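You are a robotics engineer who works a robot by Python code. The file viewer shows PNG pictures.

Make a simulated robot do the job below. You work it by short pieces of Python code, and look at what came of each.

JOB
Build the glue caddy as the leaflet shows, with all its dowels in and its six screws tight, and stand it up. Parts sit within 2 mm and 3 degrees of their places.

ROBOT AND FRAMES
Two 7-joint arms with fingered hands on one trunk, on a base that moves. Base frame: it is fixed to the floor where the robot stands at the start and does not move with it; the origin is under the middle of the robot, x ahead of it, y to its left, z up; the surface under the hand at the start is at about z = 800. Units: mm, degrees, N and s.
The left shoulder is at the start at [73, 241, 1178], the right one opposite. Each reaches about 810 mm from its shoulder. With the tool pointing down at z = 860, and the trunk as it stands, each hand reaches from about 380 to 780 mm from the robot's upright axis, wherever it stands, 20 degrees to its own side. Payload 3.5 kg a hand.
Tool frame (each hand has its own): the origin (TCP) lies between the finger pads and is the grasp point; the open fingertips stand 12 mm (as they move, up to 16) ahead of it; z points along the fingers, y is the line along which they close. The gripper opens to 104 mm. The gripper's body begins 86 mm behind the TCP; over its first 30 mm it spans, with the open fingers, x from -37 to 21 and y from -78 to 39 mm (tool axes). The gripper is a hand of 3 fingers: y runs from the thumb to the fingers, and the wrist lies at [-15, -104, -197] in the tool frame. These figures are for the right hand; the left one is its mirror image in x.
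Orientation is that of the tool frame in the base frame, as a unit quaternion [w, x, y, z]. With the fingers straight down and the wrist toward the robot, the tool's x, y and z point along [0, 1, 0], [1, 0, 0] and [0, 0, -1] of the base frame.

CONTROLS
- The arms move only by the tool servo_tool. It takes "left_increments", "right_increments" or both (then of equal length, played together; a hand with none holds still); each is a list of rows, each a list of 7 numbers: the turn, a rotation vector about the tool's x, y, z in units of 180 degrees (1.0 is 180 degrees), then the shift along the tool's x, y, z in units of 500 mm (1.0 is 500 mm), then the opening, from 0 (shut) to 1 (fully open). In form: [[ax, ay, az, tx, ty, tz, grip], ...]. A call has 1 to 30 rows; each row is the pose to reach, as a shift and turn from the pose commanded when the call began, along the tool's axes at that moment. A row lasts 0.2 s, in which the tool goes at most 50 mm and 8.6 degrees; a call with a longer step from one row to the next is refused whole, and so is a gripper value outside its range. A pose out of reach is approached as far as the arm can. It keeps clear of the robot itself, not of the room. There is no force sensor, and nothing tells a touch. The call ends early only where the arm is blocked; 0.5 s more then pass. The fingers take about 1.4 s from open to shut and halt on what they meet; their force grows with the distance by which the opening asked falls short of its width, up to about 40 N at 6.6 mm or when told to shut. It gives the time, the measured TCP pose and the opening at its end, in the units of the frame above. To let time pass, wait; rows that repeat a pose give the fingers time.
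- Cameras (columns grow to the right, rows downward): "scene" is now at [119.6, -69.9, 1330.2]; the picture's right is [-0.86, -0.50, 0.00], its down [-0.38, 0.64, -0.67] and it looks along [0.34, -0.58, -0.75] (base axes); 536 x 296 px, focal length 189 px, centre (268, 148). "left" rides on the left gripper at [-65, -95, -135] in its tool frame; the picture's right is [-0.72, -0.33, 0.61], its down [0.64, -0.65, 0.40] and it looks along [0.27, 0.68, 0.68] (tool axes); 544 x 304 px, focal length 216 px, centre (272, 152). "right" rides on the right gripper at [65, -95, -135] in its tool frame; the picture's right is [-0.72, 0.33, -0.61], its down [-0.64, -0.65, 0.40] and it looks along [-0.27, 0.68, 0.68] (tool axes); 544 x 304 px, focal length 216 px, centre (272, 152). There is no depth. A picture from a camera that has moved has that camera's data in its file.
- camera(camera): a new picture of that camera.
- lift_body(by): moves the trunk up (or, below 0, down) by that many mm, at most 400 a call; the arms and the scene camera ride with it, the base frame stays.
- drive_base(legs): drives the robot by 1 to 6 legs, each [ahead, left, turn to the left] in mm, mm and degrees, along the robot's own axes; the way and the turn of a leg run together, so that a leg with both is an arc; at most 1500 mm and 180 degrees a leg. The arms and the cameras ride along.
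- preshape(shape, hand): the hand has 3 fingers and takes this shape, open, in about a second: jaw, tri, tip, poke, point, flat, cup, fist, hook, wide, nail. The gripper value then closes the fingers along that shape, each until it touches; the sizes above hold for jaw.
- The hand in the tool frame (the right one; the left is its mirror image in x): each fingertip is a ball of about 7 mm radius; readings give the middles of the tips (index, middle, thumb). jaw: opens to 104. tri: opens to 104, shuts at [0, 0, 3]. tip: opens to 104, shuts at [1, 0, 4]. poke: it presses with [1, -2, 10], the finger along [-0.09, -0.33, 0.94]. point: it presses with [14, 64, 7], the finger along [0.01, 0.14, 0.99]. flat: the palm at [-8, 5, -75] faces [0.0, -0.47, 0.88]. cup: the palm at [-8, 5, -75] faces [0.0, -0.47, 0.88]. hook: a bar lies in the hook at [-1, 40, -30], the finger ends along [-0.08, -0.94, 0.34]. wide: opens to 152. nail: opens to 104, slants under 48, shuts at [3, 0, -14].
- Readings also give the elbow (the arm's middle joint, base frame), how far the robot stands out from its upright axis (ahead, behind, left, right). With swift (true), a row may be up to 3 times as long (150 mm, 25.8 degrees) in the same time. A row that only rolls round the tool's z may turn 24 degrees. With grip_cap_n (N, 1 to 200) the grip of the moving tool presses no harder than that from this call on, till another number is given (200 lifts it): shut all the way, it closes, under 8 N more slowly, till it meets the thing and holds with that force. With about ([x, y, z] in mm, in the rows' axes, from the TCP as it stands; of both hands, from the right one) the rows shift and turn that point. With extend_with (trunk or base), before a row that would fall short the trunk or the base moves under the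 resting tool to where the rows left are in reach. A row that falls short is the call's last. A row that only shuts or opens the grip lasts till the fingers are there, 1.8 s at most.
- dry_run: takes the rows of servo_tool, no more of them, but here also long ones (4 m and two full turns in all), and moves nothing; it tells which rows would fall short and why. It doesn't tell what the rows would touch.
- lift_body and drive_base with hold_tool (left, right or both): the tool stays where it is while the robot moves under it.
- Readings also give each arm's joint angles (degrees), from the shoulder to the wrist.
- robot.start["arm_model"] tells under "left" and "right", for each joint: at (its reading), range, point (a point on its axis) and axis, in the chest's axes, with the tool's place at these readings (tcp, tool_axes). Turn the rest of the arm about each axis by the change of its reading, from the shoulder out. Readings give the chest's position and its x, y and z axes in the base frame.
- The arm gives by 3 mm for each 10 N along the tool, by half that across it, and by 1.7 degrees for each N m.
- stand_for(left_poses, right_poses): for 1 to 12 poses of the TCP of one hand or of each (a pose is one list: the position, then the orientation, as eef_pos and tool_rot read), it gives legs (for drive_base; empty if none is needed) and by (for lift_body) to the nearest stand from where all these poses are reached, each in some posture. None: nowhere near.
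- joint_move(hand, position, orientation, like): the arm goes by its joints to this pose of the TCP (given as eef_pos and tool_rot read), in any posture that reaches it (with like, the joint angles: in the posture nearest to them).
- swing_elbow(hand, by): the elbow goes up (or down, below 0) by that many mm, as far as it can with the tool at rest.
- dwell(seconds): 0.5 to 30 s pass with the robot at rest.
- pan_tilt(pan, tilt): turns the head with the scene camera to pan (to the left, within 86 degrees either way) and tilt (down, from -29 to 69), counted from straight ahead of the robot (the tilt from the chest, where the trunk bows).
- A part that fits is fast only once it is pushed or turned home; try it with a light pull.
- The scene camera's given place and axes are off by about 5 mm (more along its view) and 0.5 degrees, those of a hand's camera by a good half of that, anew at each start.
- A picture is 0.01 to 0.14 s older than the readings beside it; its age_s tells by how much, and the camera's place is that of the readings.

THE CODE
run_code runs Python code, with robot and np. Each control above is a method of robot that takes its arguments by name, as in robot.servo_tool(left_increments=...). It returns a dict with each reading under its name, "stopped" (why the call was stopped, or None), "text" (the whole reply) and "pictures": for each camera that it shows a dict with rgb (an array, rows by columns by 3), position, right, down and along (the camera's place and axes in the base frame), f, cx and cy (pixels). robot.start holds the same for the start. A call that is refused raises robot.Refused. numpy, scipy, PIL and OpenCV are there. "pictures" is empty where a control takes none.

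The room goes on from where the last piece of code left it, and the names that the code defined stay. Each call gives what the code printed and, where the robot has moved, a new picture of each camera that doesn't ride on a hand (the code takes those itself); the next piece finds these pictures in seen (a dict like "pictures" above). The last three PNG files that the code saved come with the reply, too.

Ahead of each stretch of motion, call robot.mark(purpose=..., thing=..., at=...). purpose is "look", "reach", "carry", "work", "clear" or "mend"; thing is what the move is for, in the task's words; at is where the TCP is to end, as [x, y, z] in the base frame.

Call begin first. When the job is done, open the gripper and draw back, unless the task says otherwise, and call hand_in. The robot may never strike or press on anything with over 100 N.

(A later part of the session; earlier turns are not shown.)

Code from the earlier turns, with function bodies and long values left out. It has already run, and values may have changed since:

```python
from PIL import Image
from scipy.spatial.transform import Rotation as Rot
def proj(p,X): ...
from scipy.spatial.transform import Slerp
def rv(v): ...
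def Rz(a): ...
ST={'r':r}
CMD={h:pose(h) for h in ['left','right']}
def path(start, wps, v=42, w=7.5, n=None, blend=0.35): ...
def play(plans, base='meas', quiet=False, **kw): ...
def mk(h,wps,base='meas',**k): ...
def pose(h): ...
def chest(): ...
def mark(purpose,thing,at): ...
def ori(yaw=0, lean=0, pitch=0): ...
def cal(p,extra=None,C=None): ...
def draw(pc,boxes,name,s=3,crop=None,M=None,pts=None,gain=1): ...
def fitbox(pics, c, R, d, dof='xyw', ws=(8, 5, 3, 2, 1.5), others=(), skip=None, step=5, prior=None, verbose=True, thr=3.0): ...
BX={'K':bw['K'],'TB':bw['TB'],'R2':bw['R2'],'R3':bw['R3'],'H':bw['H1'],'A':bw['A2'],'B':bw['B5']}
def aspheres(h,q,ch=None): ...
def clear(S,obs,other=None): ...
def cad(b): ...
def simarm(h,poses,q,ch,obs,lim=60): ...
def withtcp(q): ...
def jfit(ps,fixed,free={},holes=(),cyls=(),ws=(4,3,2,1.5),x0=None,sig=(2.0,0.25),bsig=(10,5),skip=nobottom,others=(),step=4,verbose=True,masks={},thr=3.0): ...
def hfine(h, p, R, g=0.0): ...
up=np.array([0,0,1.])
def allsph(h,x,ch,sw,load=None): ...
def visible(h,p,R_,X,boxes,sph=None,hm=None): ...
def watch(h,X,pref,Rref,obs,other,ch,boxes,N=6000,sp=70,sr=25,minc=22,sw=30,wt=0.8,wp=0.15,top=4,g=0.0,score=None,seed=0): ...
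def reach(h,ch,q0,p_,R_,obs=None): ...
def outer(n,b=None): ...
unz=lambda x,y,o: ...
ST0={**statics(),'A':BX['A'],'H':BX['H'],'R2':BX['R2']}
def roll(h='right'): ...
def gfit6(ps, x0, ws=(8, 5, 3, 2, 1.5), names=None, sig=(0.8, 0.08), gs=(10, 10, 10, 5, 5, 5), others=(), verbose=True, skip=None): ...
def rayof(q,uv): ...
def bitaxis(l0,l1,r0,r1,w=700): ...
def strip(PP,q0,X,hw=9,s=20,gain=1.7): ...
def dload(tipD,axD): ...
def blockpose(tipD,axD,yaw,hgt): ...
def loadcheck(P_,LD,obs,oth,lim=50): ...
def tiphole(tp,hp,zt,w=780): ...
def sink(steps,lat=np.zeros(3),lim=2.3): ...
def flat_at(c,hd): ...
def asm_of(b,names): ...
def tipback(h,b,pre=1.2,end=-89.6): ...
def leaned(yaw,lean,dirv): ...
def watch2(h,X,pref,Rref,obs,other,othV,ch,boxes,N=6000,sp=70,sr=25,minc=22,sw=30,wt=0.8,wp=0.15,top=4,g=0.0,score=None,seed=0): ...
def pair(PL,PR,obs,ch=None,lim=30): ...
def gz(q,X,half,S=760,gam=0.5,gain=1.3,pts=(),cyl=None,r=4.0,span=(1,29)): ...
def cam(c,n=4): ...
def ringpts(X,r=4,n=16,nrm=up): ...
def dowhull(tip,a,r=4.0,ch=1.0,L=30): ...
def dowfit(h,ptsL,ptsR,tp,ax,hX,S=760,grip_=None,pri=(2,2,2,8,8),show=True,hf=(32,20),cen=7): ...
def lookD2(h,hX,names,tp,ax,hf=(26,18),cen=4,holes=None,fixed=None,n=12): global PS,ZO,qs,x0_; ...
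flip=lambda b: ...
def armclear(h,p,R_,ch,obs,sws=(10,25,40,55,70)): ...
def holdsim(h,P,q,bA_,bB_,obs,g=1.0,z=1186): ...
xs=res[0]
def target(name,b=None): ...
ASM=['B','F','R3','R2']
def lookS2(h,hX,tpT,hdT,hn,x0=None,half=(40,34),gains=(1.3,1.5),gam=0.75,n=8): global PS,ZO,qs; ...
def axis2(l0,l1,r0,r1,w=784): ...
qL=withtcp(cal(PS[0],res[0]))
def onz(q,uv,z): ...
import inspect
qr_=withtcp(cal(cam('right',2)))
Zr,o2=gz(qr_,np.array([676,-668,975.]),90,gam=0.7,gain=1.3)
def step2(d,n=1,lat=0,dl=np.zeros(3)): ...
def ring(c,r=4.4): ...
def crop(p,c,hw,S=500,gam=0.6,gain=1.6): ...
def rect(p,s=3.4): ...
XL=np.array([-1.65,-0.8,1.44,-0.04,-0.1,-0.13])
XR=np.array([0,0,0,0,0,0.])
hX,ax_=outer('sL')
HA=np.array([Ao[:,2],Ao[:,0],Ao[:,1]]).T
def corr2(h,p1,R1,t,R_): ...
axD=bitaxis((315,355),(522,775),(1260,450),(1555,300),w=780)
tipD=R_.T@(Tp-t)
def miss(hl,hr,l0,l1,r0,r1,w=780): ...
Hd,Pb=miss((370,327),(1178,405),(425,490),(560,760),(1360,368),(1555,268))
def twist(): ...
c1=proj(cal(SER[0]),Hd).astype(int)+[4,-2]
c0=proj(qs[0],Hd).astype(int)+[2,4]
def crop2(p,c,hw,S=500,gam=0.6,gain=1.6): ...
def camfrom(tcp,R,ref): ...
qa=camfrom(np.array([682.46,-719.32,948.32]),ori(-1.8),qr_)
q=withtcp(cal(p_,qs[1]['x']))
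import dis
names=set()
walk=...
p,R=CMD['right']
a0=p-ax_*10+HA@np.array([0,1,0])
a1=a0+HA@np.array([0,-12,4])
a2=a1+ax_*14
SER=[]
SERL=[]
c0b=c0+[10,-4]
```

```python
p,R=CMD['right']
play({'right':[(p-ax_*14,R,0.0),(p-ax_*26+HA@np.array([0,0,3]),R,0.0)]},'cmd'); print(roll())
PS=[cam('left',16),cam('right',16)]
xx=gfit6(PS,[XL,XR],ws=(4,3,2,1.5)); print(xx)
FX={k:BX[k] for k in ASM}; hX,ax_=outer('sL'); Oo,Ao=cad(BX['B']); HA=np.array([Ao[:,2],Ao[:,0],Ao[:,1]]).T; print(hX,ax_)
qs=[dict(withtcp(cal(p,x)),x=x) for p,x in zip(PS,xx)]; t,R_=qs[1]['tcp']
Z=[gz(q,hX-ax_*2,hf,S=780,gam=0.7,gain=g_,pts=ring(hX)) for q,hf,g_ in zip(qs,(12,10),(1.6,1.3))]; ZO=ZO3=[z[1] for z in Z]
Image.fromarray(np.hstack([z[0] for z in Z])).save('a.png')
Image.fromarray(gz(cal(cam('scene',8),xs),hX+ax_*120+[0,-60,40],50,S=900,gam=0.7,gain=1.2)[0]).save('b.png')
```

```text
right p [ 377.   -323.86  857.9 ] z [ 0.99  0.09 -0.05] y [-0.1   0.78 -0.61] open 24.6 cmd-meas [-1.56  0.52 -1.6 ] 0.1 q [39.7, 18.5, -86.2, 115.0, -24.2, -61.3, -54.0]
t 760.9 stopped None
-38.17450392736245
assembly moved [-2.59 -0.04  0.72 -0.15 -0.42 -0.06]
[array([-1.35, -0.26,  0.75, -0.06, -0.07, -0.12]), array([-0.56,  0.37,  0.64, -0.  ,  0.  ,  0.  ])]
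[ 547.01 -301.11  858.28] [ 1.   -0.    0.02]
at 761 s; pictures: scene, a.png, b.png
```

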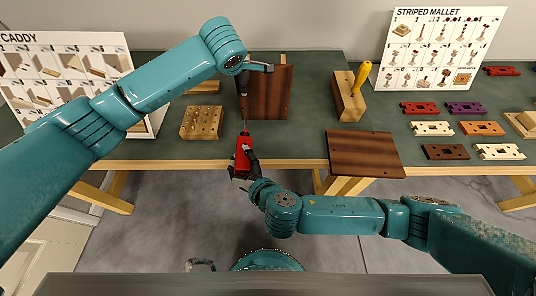

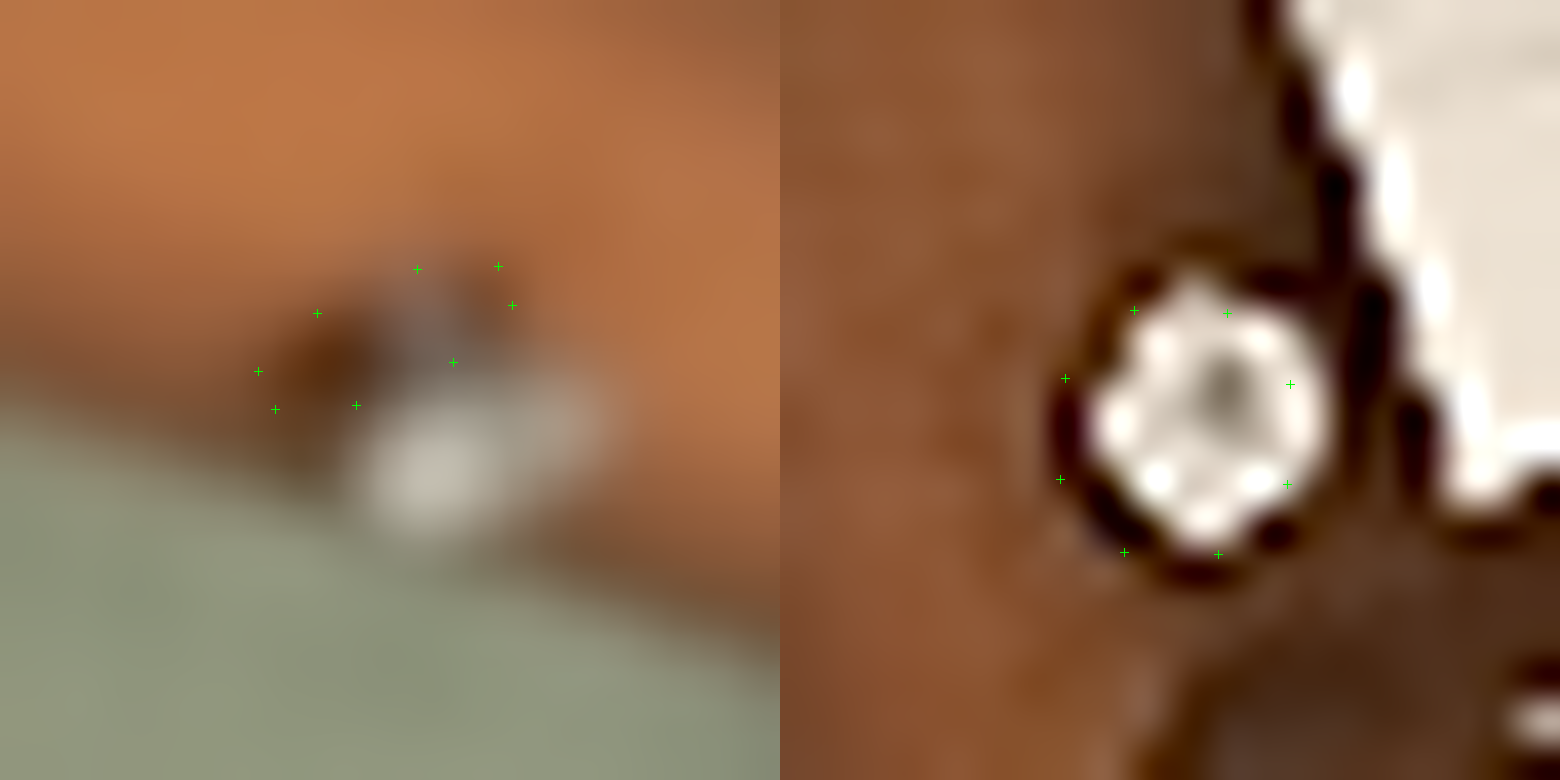

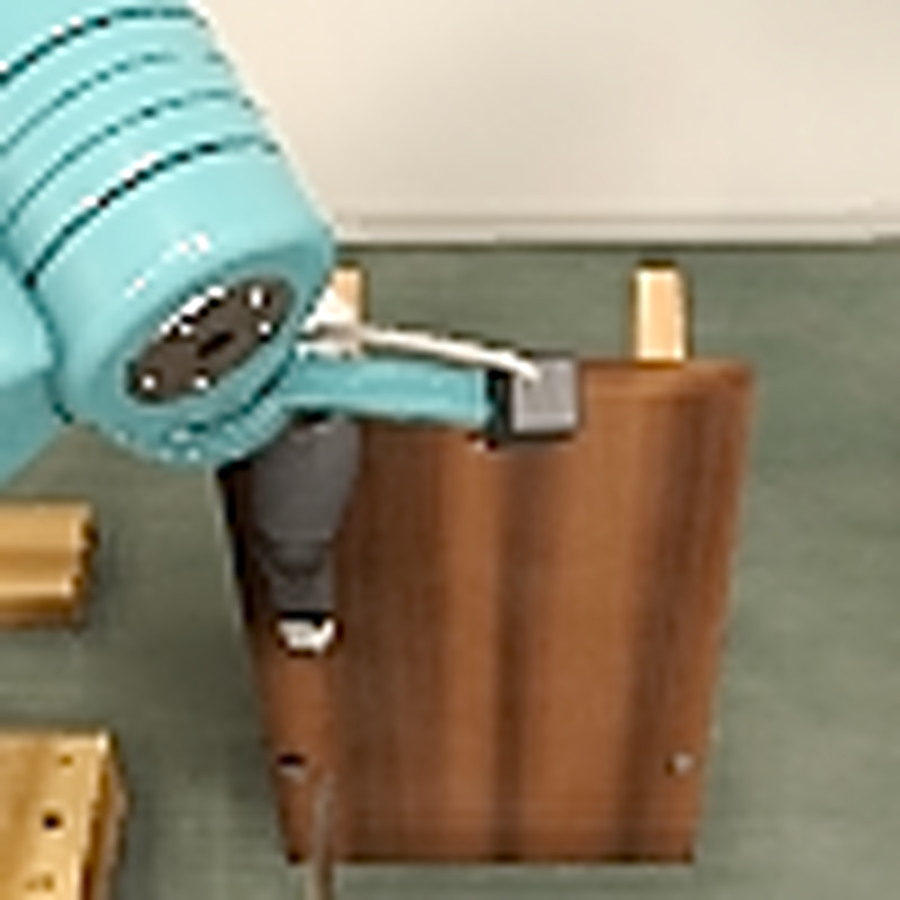

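```python
obs={k:v for k,v in ST0.items() if k!='red'}; obs.update({k:BX[k] for k in ASM})
chs=chest(); qr=np.array(ST['r']['right_joint angles']); pr,Rr=pose('right'); LD=dload(tipD,axD)
oth=np.vstack([hfine('right',pr,Rr,0.3),aspheres('right',qr,chs),np.c_[pr+LD[:,:3]@Rr.T,LD[:,3]]])
Xs=np.array([Oo+Ao@x for x in ([81,82,1],[81,30,1],[66,82,6],[81,82,60],[81,58,-22])])
pl,Rl=CMD['left']
W=watch('left',Xs,np.array([600,-250,930.]),ori(-45),obs,oth,chs,[BX[k] for k in ASM],N=5000,sp=50,sr=25,minc=18,g=0.3,wt=0.5,wp=0.1)
ql=np.array(ST['r']['left_joint angles'])
for w in W[:3]: reach('left',chs,ql,*w,obs)
```

```text
135 tcp [ 659. -228.  834.] z [ 0.07  0.01 -1.  ] y [ 0.87 -0.49  0.06] cam [ 536. -236.  960.] dist 116 turn 16
139 tcp [ 664. -220.  837.] z [ 0.17  0.02 -0.98] y [ 0.81 -0.57  0.13] cam [ 528. -219.  950.] dist 120 turn 14
140 tcp [ 657. -216.  832.] z [ 0.08  0.04 -1.  ] y [ 0.86 -0.52  0.05] cam [ 533. -226.  958.] dist 120 turn 15
140 tcp [ 664. -226.  840.] z [ 0.15 -0.   -0.99] y [ 0.81 -0.57  0.13] cam [ 531. -223.  956.] dist 122 turn 13
  q [ 72.  15. -59.  41.  62. -45. -12.] jm 38 err 0.0 elbow [ 295.  -89. 1064.] {}
  q [ 71.  19. -61.  46.  65. -40. -18.] jm 42 err 0.0 elbow [ 288.  -71. 1060.] {}
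  q [ 72.  17. -60.  43.  62. -45. -14.] jm 40 err 0.0 elbow [ 293.  -81. 1064.] {}
at 761 s; pictures: none, as the robot has not moved
```

```python
pm,Rm=pose('left'); pl,Rl=CMD['left']
a0=(np.array([554.5,-314,934.]),Rl,0.0); a1=(np.array([556,-314,938.]),Rl,0.5)
b_=(np.array([655,-228,868.]),ori(-32),0.4)
P=path(a1,[(np.array([558,-250,940.]),Rl,0.5),(np.array([610,-222,915.]),ori(-18),0.45),b_],v=40)
for x in P: print(x[0].round(0),{k:round(v) for k,v in clear(hfine('left',*x),obs,oth).items() if v<40})
print(visible('left',b_[0],b_[1],Xs,[BX[k] for k in ASM])[0])
```

```text
[ 557. -295.  939.] {'B': 4}
[ 559. -261.  939.] {'B': 16}
[ 571. -243.  934.] {'B': 29}
[ 587. -234.  926.] {'B': 40}
[ 604. -226.  917.] {}
[ 624. -224.  900.] {'B': 38}
[ 645. -227.  878.] {'Kp': 37, 'B': 32, 'R2': 33}
[ 655. -228.  868.] {'B': 35, 'R2': 28}
[ True  True  True  True  True]
at 761 s; pictures: none, as the robot has not moved
```

```python
mark('look','left rail joint',b_[0])
play({'left':[((pl+a0[0])/2,Rl,0.0),a0,(a0[0],Rl,0.5),a1]+P},'cmd')
PS=[cam('left',16),cam('right',16),cam('scene',8)]
Image.fromarray(gz(cal(PS[0]),Oo+Ao@[80,55,15],110,S=1100,gam=0.7,gain=1.3)[0]).save('a.png')
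Image.fromarray(draw(cal(PS[0]),FX,None,2.5,gain=1.3)).save('b.png')
```

```text
left p [ 654.77 -226.25  867.  ] z [-0.  0. -1.] y [ 0.85 -0.53 -0.  ] open 43.2 cmd-meas [ 0.23 -1.75  1.  ] 0.4 q [75.9, 15.4, -57.8, 41.5, 65.2, -53.7, -14.4]
t 765.0 stopped None
at 765 s; pictures: scene, a.png, b.png
```

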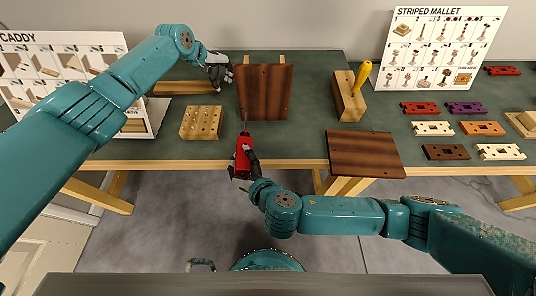

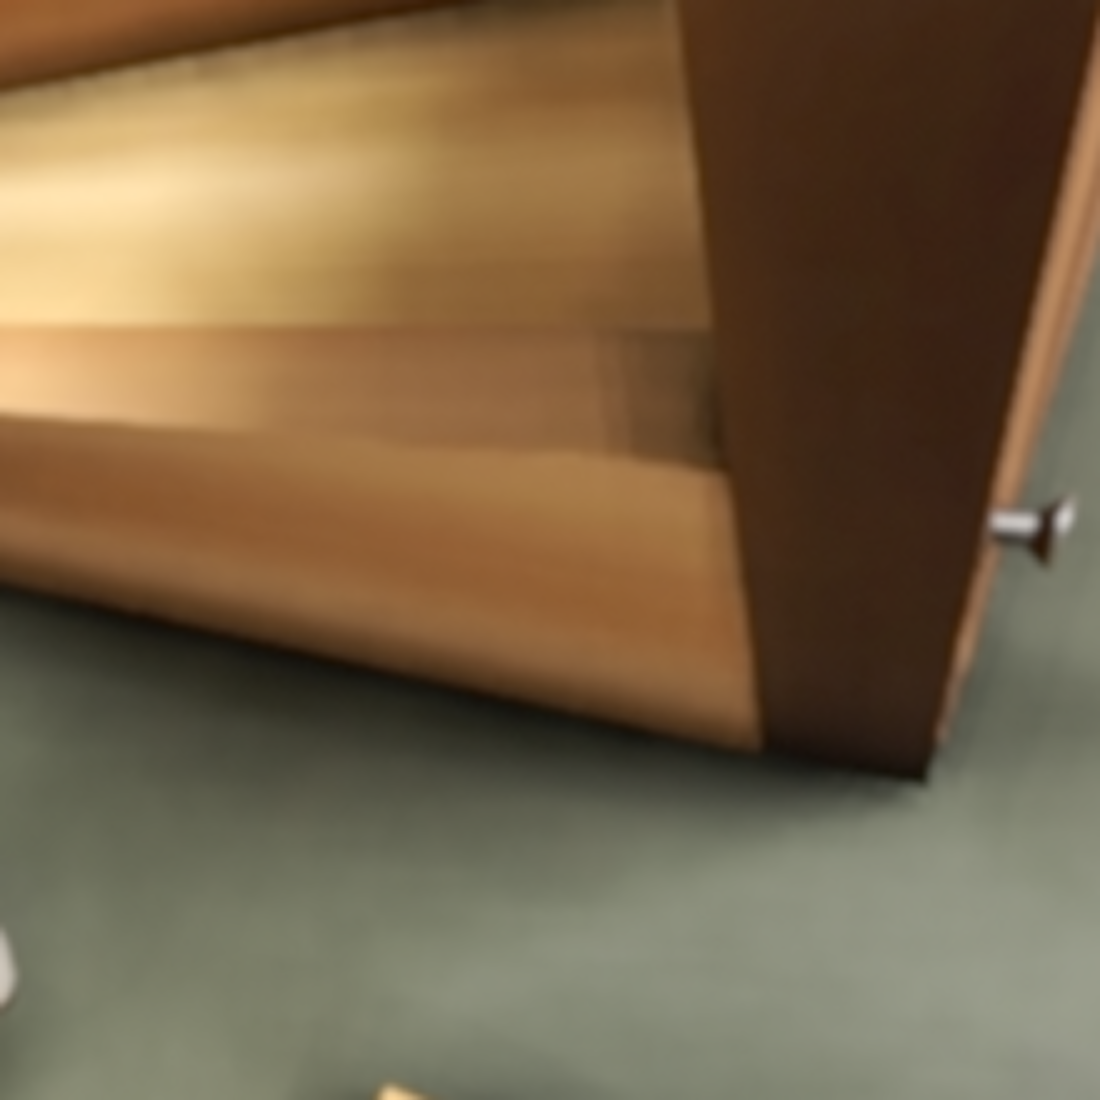

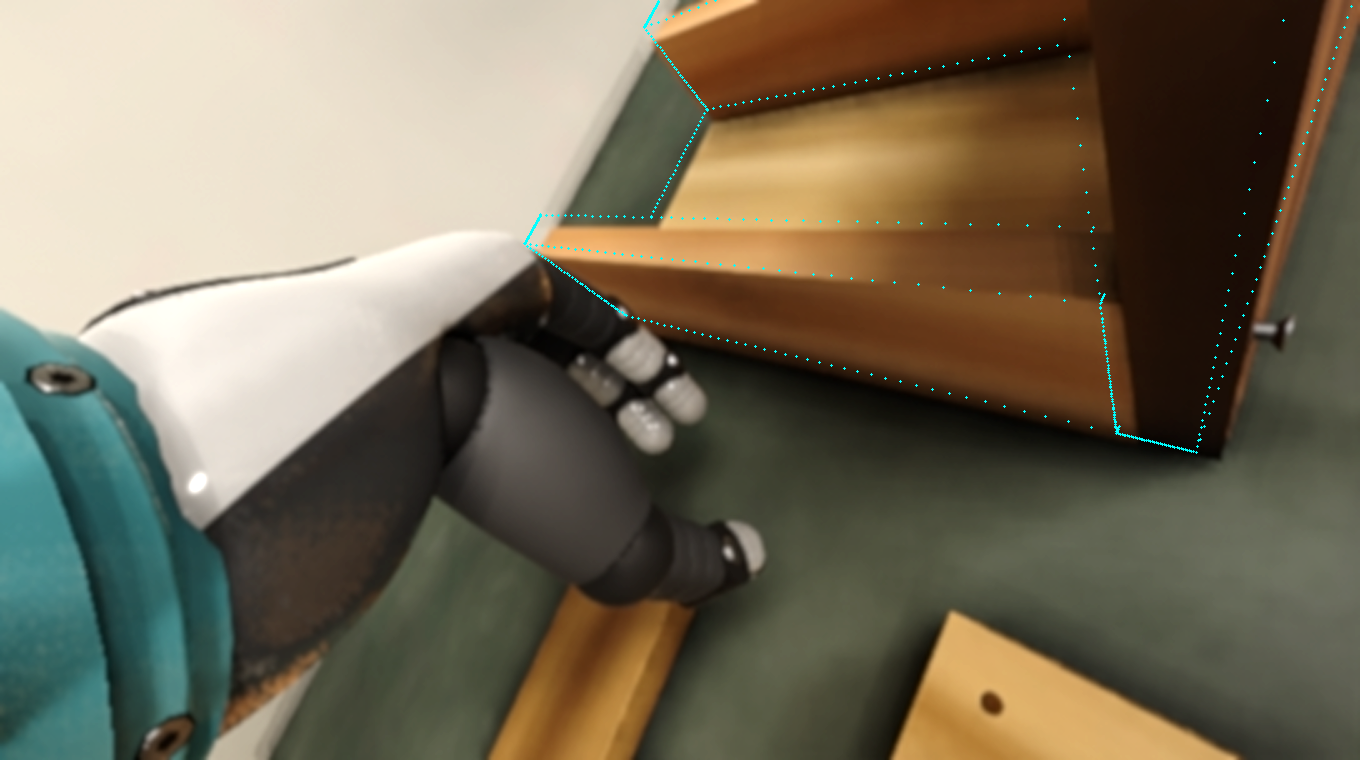

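```python
# start from a level pose
Oo,Ao=cad(BX['B']); hd_=np.degrees(np.arctan2(Ao[1,2],Ao[0,2])); print(hd_,BX['B'][0])
Mlev=Rz(hd_)@np.array([[0,0,1],[1,0,0],[0,1,0.]])@Ao.T
piv=Oo+Ao@[0,0,-18]
for k in ASM: b=BX[k]; BX[k]=(np.array([piv[0]-3,piv[1],800.2])+Mlev@(b[0]-piv),Mlev@b[1],b[2])
xx=gfit6(PS,[np.zeros(6),np.zeros(6),xs],ws=(8,5,3,2,1.5),gs=(10,10,0.3,0.1,0.1,5)); print([x.round(2) for x in xx])
FX={k:BX[k] for k in ASM}; hX,ax_=outer('sL'); Oo,Ao=cad(BX['B']); HA=np.array([Ao[:,2],Ao[:,0],Ao[:,1]]).T; print(hX,ax_)
qs=[dict(withtcp(cal(p,x)),x=x) for p,x in zip(PS,xx)]
Image.fromarray(draw(qs[0],FX,None,2.5,gain=1.5)).save('b.png')
Z=[gz(q,hX-ax_*3,hf,S=780,gam=0.7,gain=g_,pts=ring(hX)+[hX-ax_*k for k in (0,4,8)]) for q,hf,g_ in zip(qs,(16,10),(1.6,1.3))]; ZO=ZO3=[z[1] for z in Z]
Image.fromarray(np.hstack([z[0] for z in Z])).save('a.png')
```

```text
-0.17580580764612566 [ 554.9  -371.98  905.67]
assembly moved [-1.4   0.46  0.84  0.61  0.16  0.62]
[array([ 0.48, -0.19,  0.52,  0.1 ,  0.03, -0.08]), array([ 0.32, -0.05,  0.11, -0.05,  0.06,  0.06]), array([-0.25, -0.52, -1.39, -0.04, -0.  ,  0.2 ])]
[ 542.8  -300.44  859.83] [ 1.    0.01 -0.  ]
at 765 s; pictures: b.png, a.png
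```

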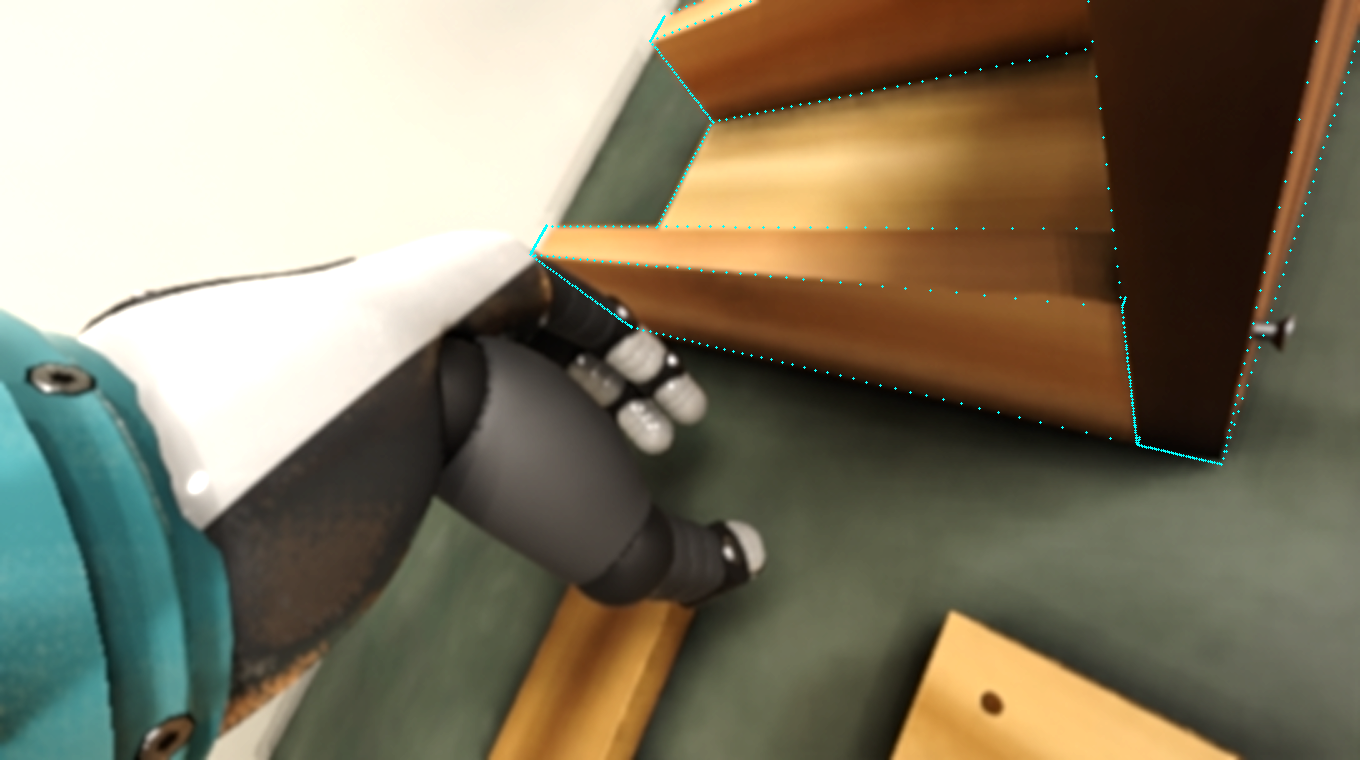

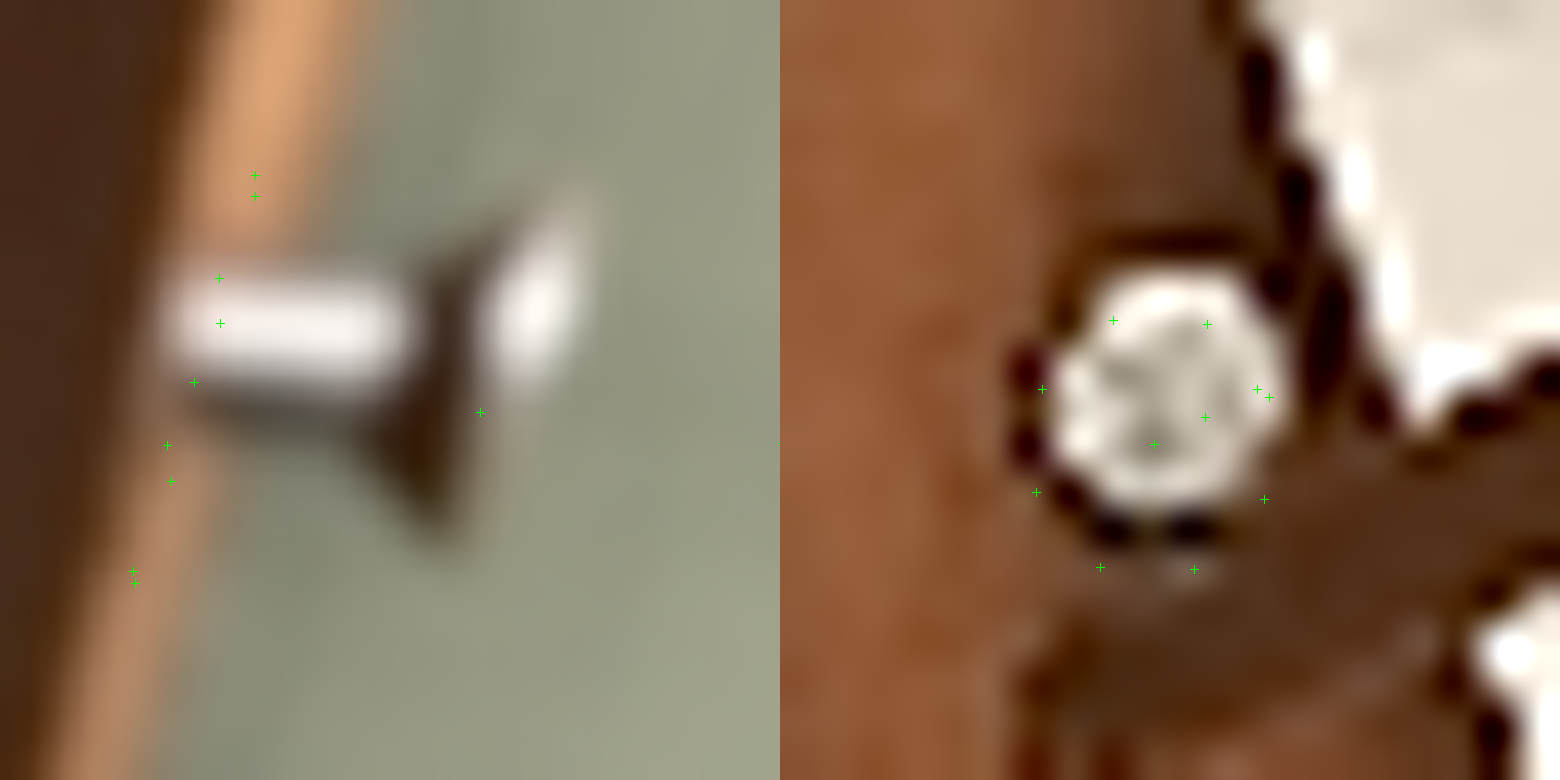

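```python
p0=PS[0]; Z,oz=gz(cal(p0),Oo+Ao@[80,40,-5],62,S=1240,gam=0.45,gain=1.5)
Image.fromarray(Z).save('a.png'); print(oz)
Z2,oz2=gz(cal(p0),Oo+Ao@[40,60,240],55,S=1100,gam=0.8,gain=1.1); Image.fromarray(Z2).save('b.png'); print(oz2)
```

```text
(401, 94, 10.0)
(186, 30, 10.0)
at 765 s; pictures: a.png, b.png
```

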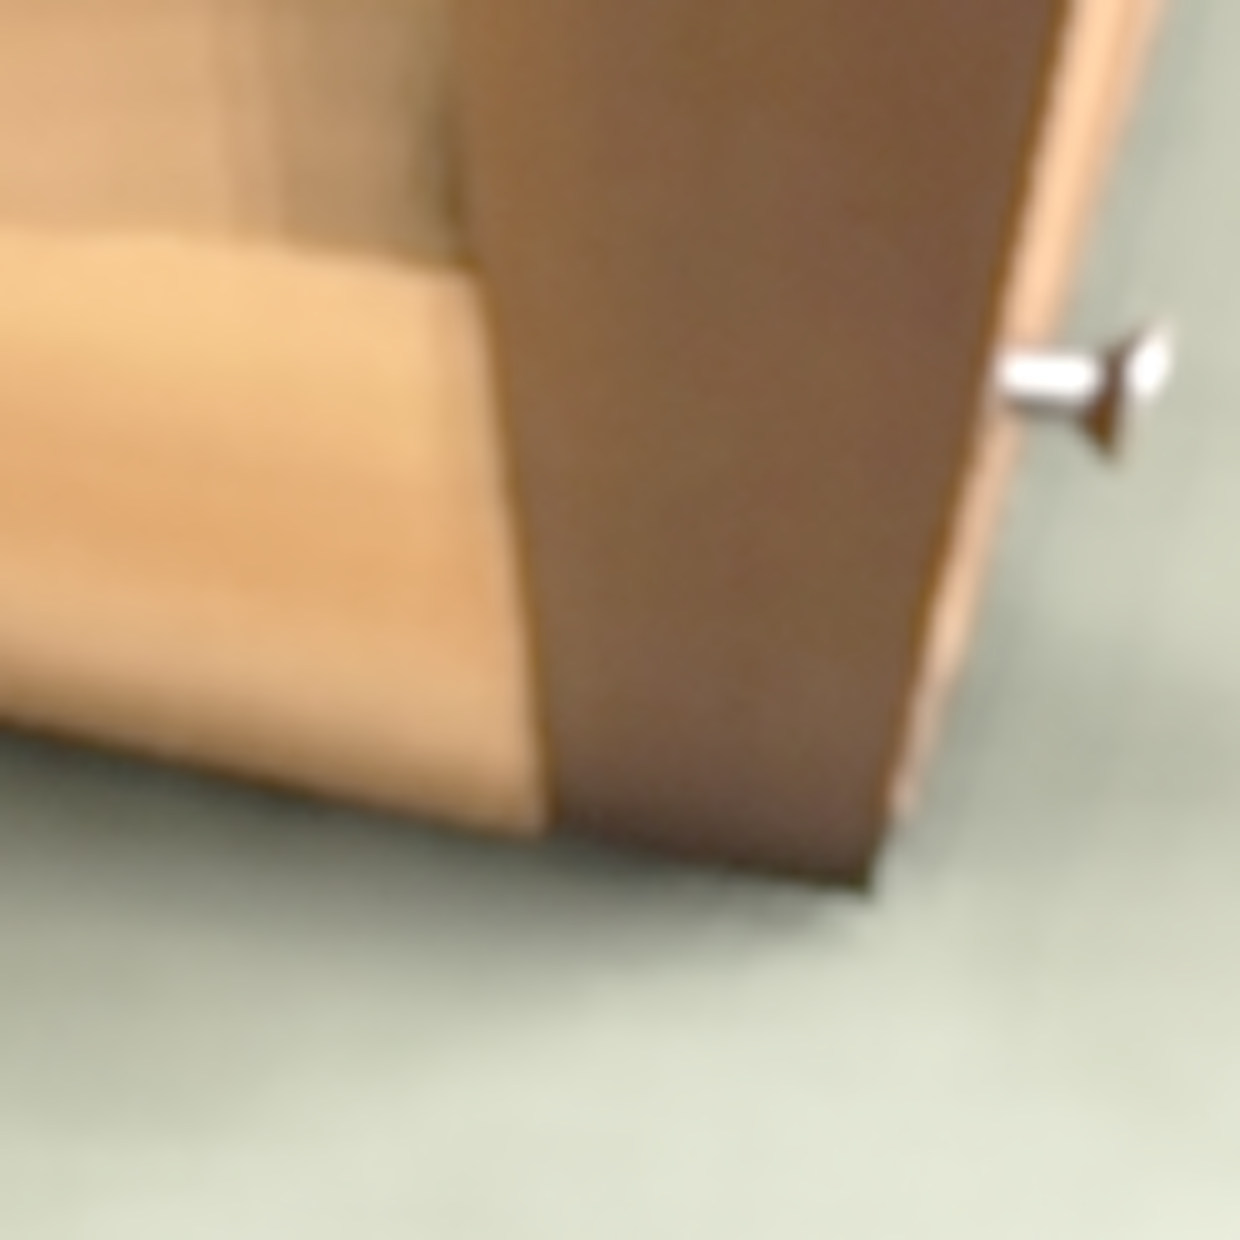

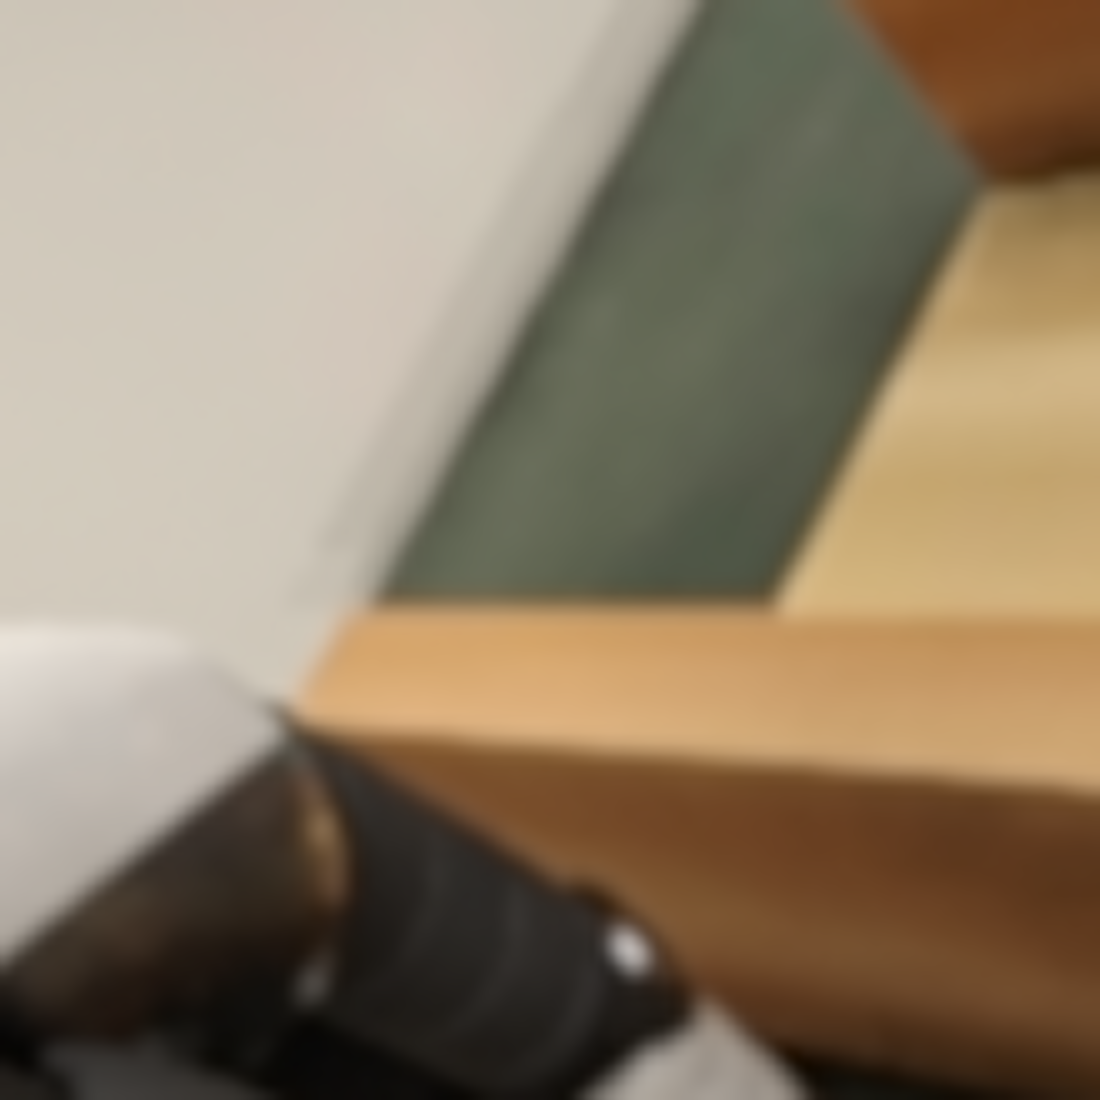

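```python
for x in (np.zeros(6),xx[0]):
    q=cal(p0,x)
    c1_=onz(q,unz(870,890,oz),800.2); c2_=onz(q,unz(548,840,oz),800.2); c3_=onz(q,unz(480,272,oz),880.2); c4_=onz(q,unz(0,722,oz),800.2); c5_=onz(q,unz(200,238,oz),880.2)
    h1=onz(q,unz(1015,388,oz),858.2); h2=onz(q,unz(1143,392,oz),858.2); f1=onz(q,unz(293,722,oz2),880.2); f2=onz(q,unz(358,605,oz2),880.2); f3=onz(q,unz(985,182,oz2),818.2); f4=onz(q,unz(775,605,oz2),818.2)
    print(np.array([c1_,c2_,c4_,c3_,c5_,h1,h2,f1,f2,f3,f4]).round(1))
```

```text
[[ 543.2 -292.4  800.2]
 [ 560.1 -290.5  800.2]
 [ 597.1 -289.4  800.2]
 [ 561.3 -293.   880.2]
 [ 573.4 -293.5  880.2]
 [ 542.7 -301.2  858.2]
 [ 538.4 -301.7  858.2]
 [ 804.7 -289.5  880.2]
 [ 804.4 -307.4  880.2]
 [ 813.1 -430.8  818.2]
 [ 810.6 -350.7  818.2]]
[[ 543.3 -293.2  800.2]
 [ 560.2 -291.3  800.2]
 [ 597.1 -290.2  800.2]
 [ 561.3 -293.5  880.2]
 [ 573.4 -294.   880.2]
 [ 542.8 -301.8  858.2]
 [ 538.4 -302.3  858.2]
 [ 803.8 -290.1  880.2]
 [ 803.7 -308.   880.2]
 [ 813.  -431.6  818.2]
 [ 810.3 -351.4  818.2]]
at 765 s; pictures: none, as the robot has not moved
```

```python
def level_asm(c_outer_left_bottom,hd):
    A_=Rz(hd)@np.array([[0,0,1],[1,0,0],[0,1,0.]]); O_=np.array([*c_outer_left_bottom,800.2])-A_@[80,0,-18]
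    R_b=np.array([-A_[:,0],-A_[:,1],A_[:,2]]).T; b=(O_-R_b@[0,105,9],R_b,BX['B'][2]); return asm_of(b,ASM)
BX.update(level_asm((543.0,-292.0),0.7)); FX={k:BX[k] for k in ASM}; hX,ax_=outer('sL'); Oo,Ao=cad(BX['B']); HA=np.array([Ao[:,2],Ao[:,0],Ao[:,1]]).T; print(hX)
obs.update(FX)
def railgrip(Xg,lam,Zg=66,l=71,yw=0):
    z=Ao@np.array([0,-np.cos(np.radians(lam)),np.sin(np.radians(lam))]); y=-Ao[:,0]; R=np.array([np.cross(y,z),y,z]).T
    return Oo+Ao@[l,Zg,Xg],Rz(yw)@R
ql=np.array(ST['r']['left_joint angles']); chs=chest()
for Xg,lam,yw in [(45,10,0),(60,15,0),(70,20,0),(85,28,0),(60,15,12),(100,35,0)]:
    g_=railgrip(Xg,lam,yw=yw); print(Xg,lam,yw,{k:round(v) for k,v in clear(hfine('left',*g_,0.12),obs,oth).items() if v<40},round(allsph('left',(*g_,0.1),chs,30,None)[1]),visible('left',*g_,np.array([hX-ax_*4,Oo+Ao@[80,80,3]]),[BX[k] for k in ASM])[0]); reach('left',chs,ql,*g_,obs)
```

```text
[ 543.11 -301.    858.2 ]
45 10 0 {'B': 5, 'F': 36, 'R2': -4} 577 [ True  True]
  q [ 78.   5. -52.  28.  84. -70. -83.] jm 26 err 0.0 elbow [ 314. -136. 1094.] {}
60 15 0 {'B': 12, 'F': 35, 'R2': -4} 575 [ True  True]
  q [ 77.   6. -53.  30.  84. -65. -85.] jm 28 err 0.0 elbow [ 312. -132. 1090.] {}
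70 20 0 {'B': 13, 'F': 34, 'R2': -4} 569 [ True  True]
  q [ 75.   9. -54.  36.  83. -61. -84.] jm 32 err 0.0 elbow [ 308. -120. 1080.] {}
85 28 0 {'B': 15, 'F': 33, 'R2': -4} 561 [ True  True]
  q [ 73.  12. -55.  43.  81. -53. -85.] jm 35 err 0.0 elbow [ 302. -105. 1067.] {}
60 15 12 {'B': 6, 'F': 35, 'R2': -6} 556 [ True  True]
  q [ 74.  12. -57.  46.  78. -58. -62.] jm 35 err 0.0 elbow [ 303. -102. 1072.] {}
100 35 0 {'B': 19, 'F': 33, 'R2': -4} 558 [ True  True]
  q [ 71.  13. -56.  45.  81. -47. -88.] jm 36 err 0.0 elbow [ 298.  -99. 1059.] {}
at 765 s; pictures: none, as the robot has not moved
```

```python
gp,gR=railgrip(72,20,Zg=64,l=69.5); pre=gp-gR[:,2]*42
P=mk('left',[(np.array([645,-245,912.]),Rz(-30)@ori(-32,0,0),0.45),(pre,gR,0.45),(gp,gR,0.4)],'cmd',blend=0.3)
for x in P: print(x[0].round(0),{k:round(v) for k,v in clear(hfine('left',*x),obs,oth).items() if v<30})
simarm('left',P,ql,chs,obs)
```

```text
[ 654. -230.  874.] {'R2': 24}
[ 651. -234.  884.] {'R2': 21}
[ 649. -238.  895.] {'R2': 20}
[ 646. -243.  904.] {'R2': 21}
[ 643. -250.  909.] {'R2': 20}
[ 638. -261.  910.] {'R2': 18}
[ 632. -273.  908.] {'R2': 16}
[ 627. -285.  906.] {'B': 19, 'R2': 14}
[ 621. -297.  904.] {'B': 7, 'R2': 18}
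[ 627. -301.  881.] {'B': 8, 'R2': 11}
[ 633. -301.  864.] {'B': 14, 'R2': 10}
 n 11 err 2.3 jm 9 [ 75.   7. -51.  34.  81. -61. -86.] sw 50 elbow [ 309. -127. 1080.] {'Kp': (44, 0), 'B': (7, 8), 'R2': (14, 10)}
at 765 s; pictures: none, as the robot has not moved
```

```python
pre=gp+up*42-ax_*3
P=mk('left',[(np.array([628,-240,912.]),Rz(-22)@ori(-32,0,0)@np.eye(3),0.45),(pre,gR,0.45),(gp,gR,0.4)],'cmd',blend=0.3)
sl=Slerp([0,1],Rot.from_matrix([CMD['left'][1],gR]))
P=mk('left',[(np.array([634,-243,912.]),sl(0.5).as_matrix(),0.45),(pre,gR,0.45),(gp,gR,0.4)],'cmd',blend=0.3)
print([min(round(v) for k,v in clear(hfine('left',*x),obs,oth).items()) for x in P]); simarm('left',P,ql,chs,obs)
mark('mend','left rail',gp)
play({'left':P},'cmd')
PS=[cam('left',12),cam('right',12)]; P_before=PS
Image.fromarray(draw(cal(PS[0]),FX,None,2.5,gain=1.4)).save('a.png')
```

```text
[24, 22, 22, 22, 21, 19, 17, 16, 14, 11, 10]
 n 11 err 0.0 jm 31 [ 76.   8. -54.  34.  84. -60. -86.] sw 53 elbow [ 310. -125. 1083.] {'Kp': (43, 0), 'B': (15, 8), 'R2': (14, 10)}
left p [ 632.87 -302.14  862.4 ] z [ 0.34  0.01 -0.94] y [ 0.01 -1.   -0.  ] open 39.8 cmd-meas [0.25 0.74 1.8 ] 0.23 q [76.2, 7.5, -54.6, 33.0, 84.4, -60.4, -86.1]
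t 767.8 stopped None
at 768 s; pictures: scene, a.png
```

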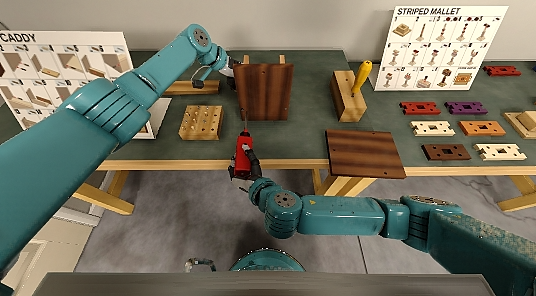

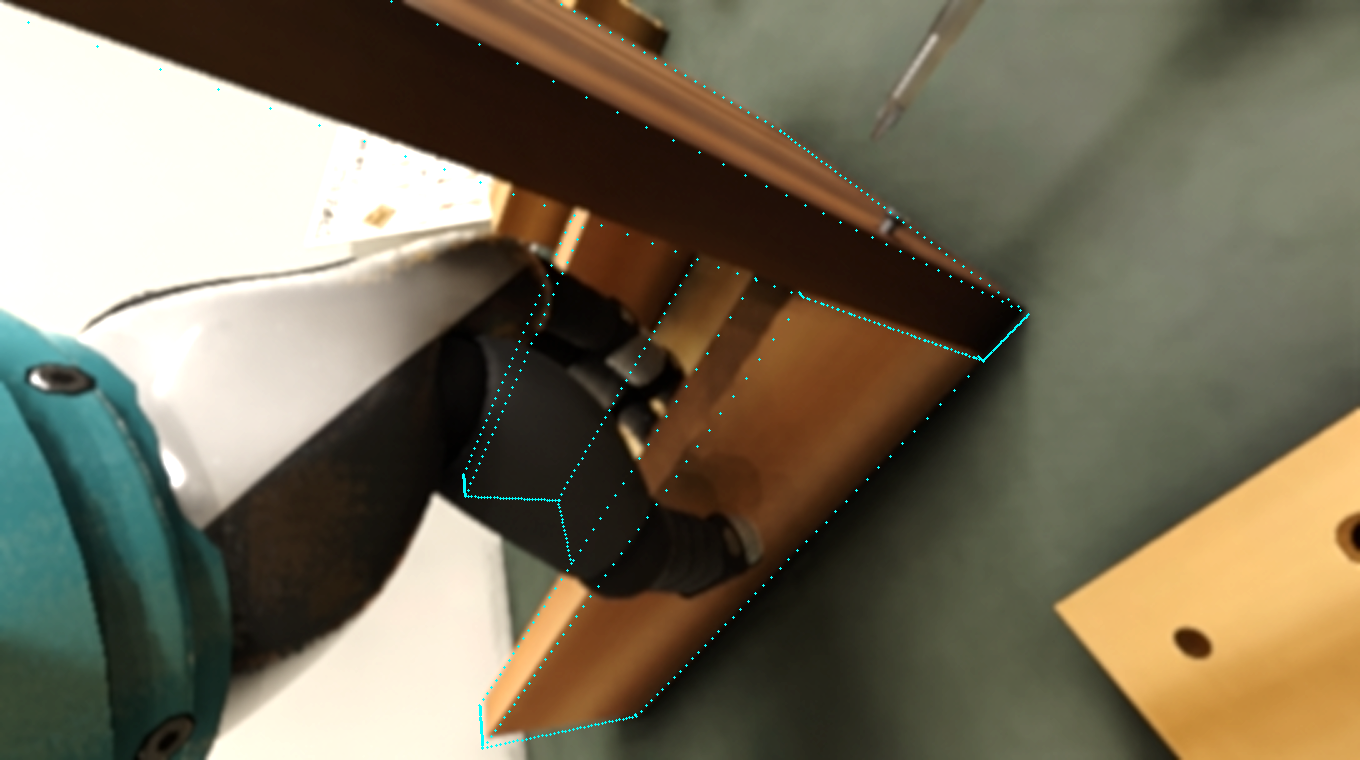

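```python
p,R=CMD['left']; mark('mend','left rail',p+Ao[:,0]*4.5-up*6)
Ro=rv(-Ao[:,2]*3.0)@R; print((Ro@[0,0,-100]-R@[0,0,-100])@Ao[:,0])
play({'left':[(p,R,0.25),(p,R,0.0),(p-up*3,R,0.0),(p-up*6+Ao[:,0]*1.5,rv(-Ao[:,2]*1.0)@R,0.0),(p-up*7+Ao[:,0]*3.2,rv(-Ao[:,2]*2.0)@R,0.0),(p-up*7+Ao[:,0]*4.5,Ro,0.0)]},'cmd',grip_cap_n=40)
print(ST['r']['left_fingertips'],np.degrees(Rot.from_matrix(pose('left')[1]@CMD['left'][1].T).as_rotvec()).round(2))
PS=[cam('left',12),cam('right',12)]
def railview(p,x=None,S=760):
    q=cal(p,x); return gz(q,Oo+Ao@[76,62,0],52,S=S,gam=0.5,gain=1.5)
Za,oa=railview(P_before[0]); Zb,ob_=railview(PS[0]); Image.fromarray(np.hstack([Za,Zb])).save('a.png')
Image.fromarray(draw(cal(PS[0]),FX,None,2.5,gain=1.4)).save('b.png')
```

```text
4.917971188326849
left p [ 632.93 -300.94  862.9 ] z [ 0.35 -0.04 -0.94] y [ 0.01 -1.    0.05] open 13.9 cmd-meas [ 0.14  4.04 -5.7 ] 0.47 q [74.8, 8.6, -52.5, 33.6, 86.4, -60.0, -88.7]
t 770.5 stopped None
[[-5.0, 14.3, 2.7], [12.5, 15.3, 2.9], [0.5, -10.6, 0.9]] [ 0.31 -0.3  -0.18]
at 771 s; pictures: scene, a.png, b.png
```

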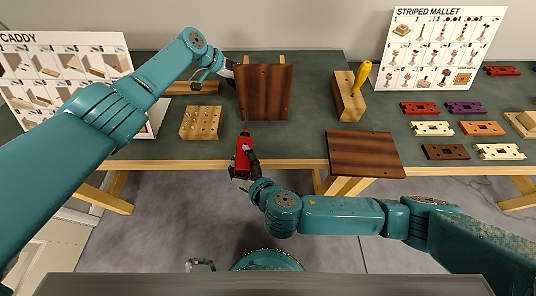

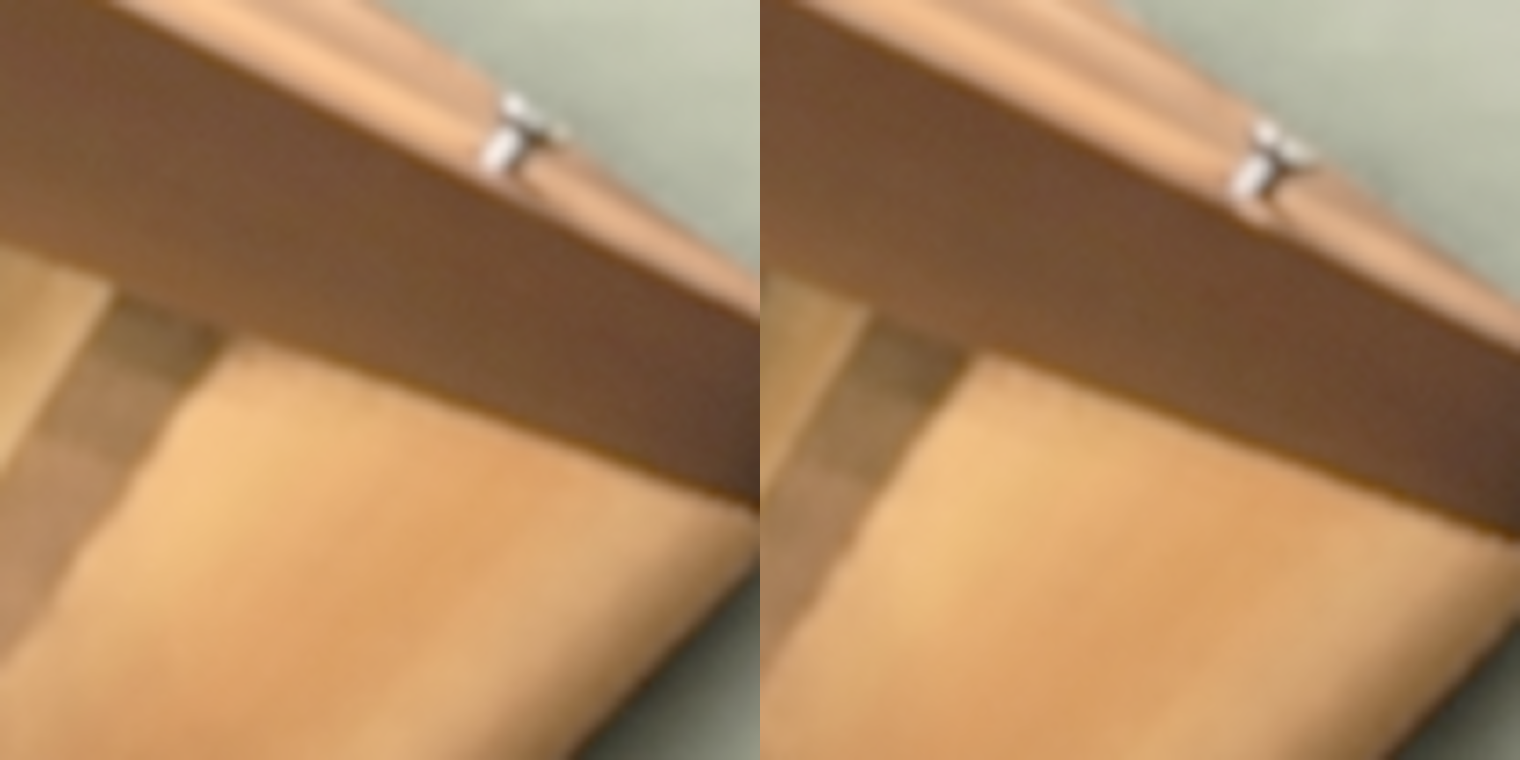

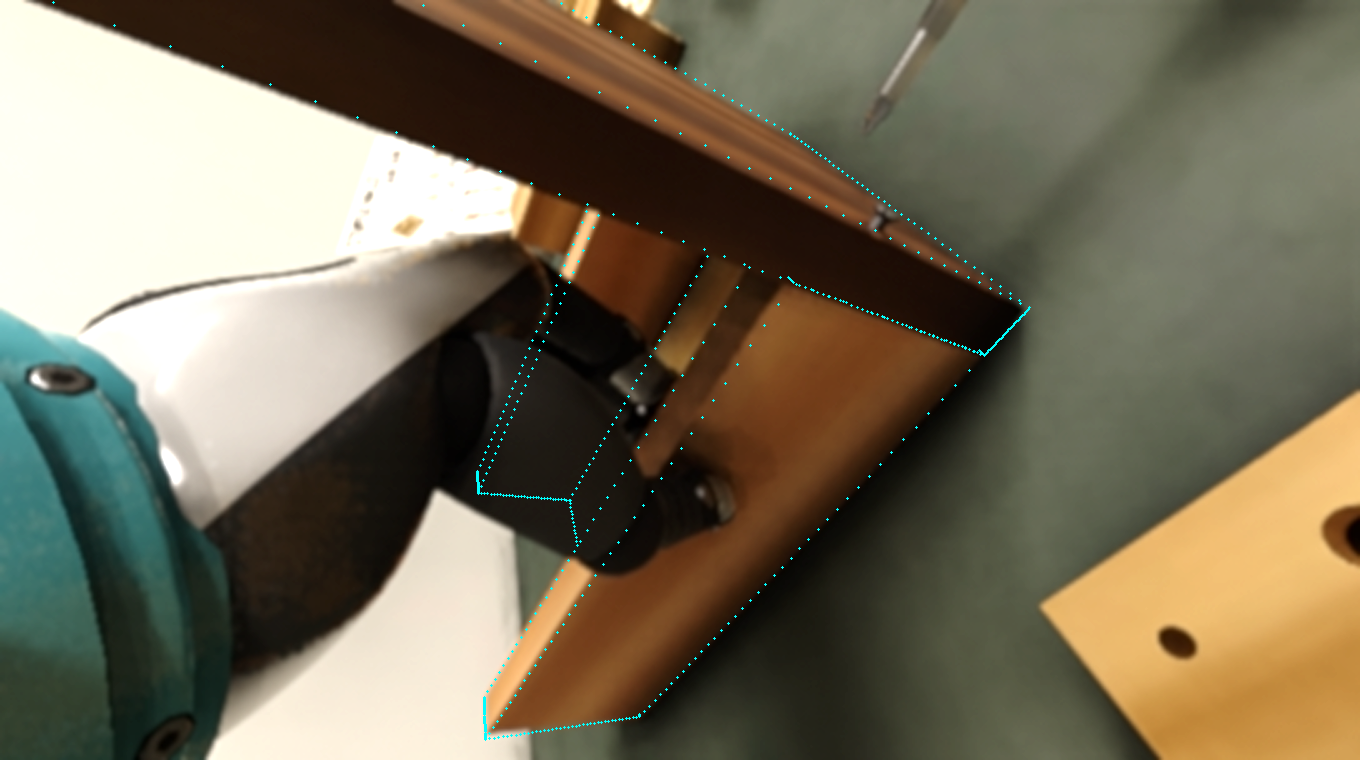

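```python
print(qL['t'],qL.get('x'))
old=level_asm((553.0-9*np.cos(np.radians(2.7))-80*np.sin(np.radians(2.7)),-371.6-9*np.sin(np.radians(2.7))+80*np.cos(np.radians(2.7))),2.7)
raw=dict(qL)
(qq,),_=jfit([qL],{k:old[k] for k in ('B','F','R3')},{},ws=(4,3,2,1.5),x0=[np.zeros(6)],sig=(3,0.4),verbose=True)
O2,A2=cad(old['B']); uv=proj(qq,O2+A2@[0,60,180]).astype(int)
Image.fromarray(draw(qq,old,None,9,(uv[0]-70,uv[1]-55,uv[0]+70,uv[1]+65),gain=1.2)).save('a.png')
b2,_=fitbox([qq],*old['R2'],dof='a',ws=(3,2,1.5),others=[old['B']]); print(np.degrees(Rot.from_matrix(b2[1]@old['R2'][1].T).as_rotvec()))
b2,_=fitbox([qq],*old['R2'],dof='y',ws=(3,2,1.5),others=[old['B']]); print(b2[0]-old['R2'][0])
```

```text
689.3 None
left [-0.55  2.62  0.76  0.77 -0.24 -0.62] [(99, 0.14), 0, 0]
fit [ 683.51 -294.37  840.2 ] turn [-73.2   69.97  70.05] dx [-2.64] sd [0.53] n [30] med [0.15]
[-2.64 -0.   -0.  ]
fit [ 683.51 -292.48  840.2 ] turn [-71.27  67.98  71.27] dx [1.88] sd [0.32] n [37] med [0.15]
[0.   1.88 0.  ]
at 771 s; pictures: a.png
```

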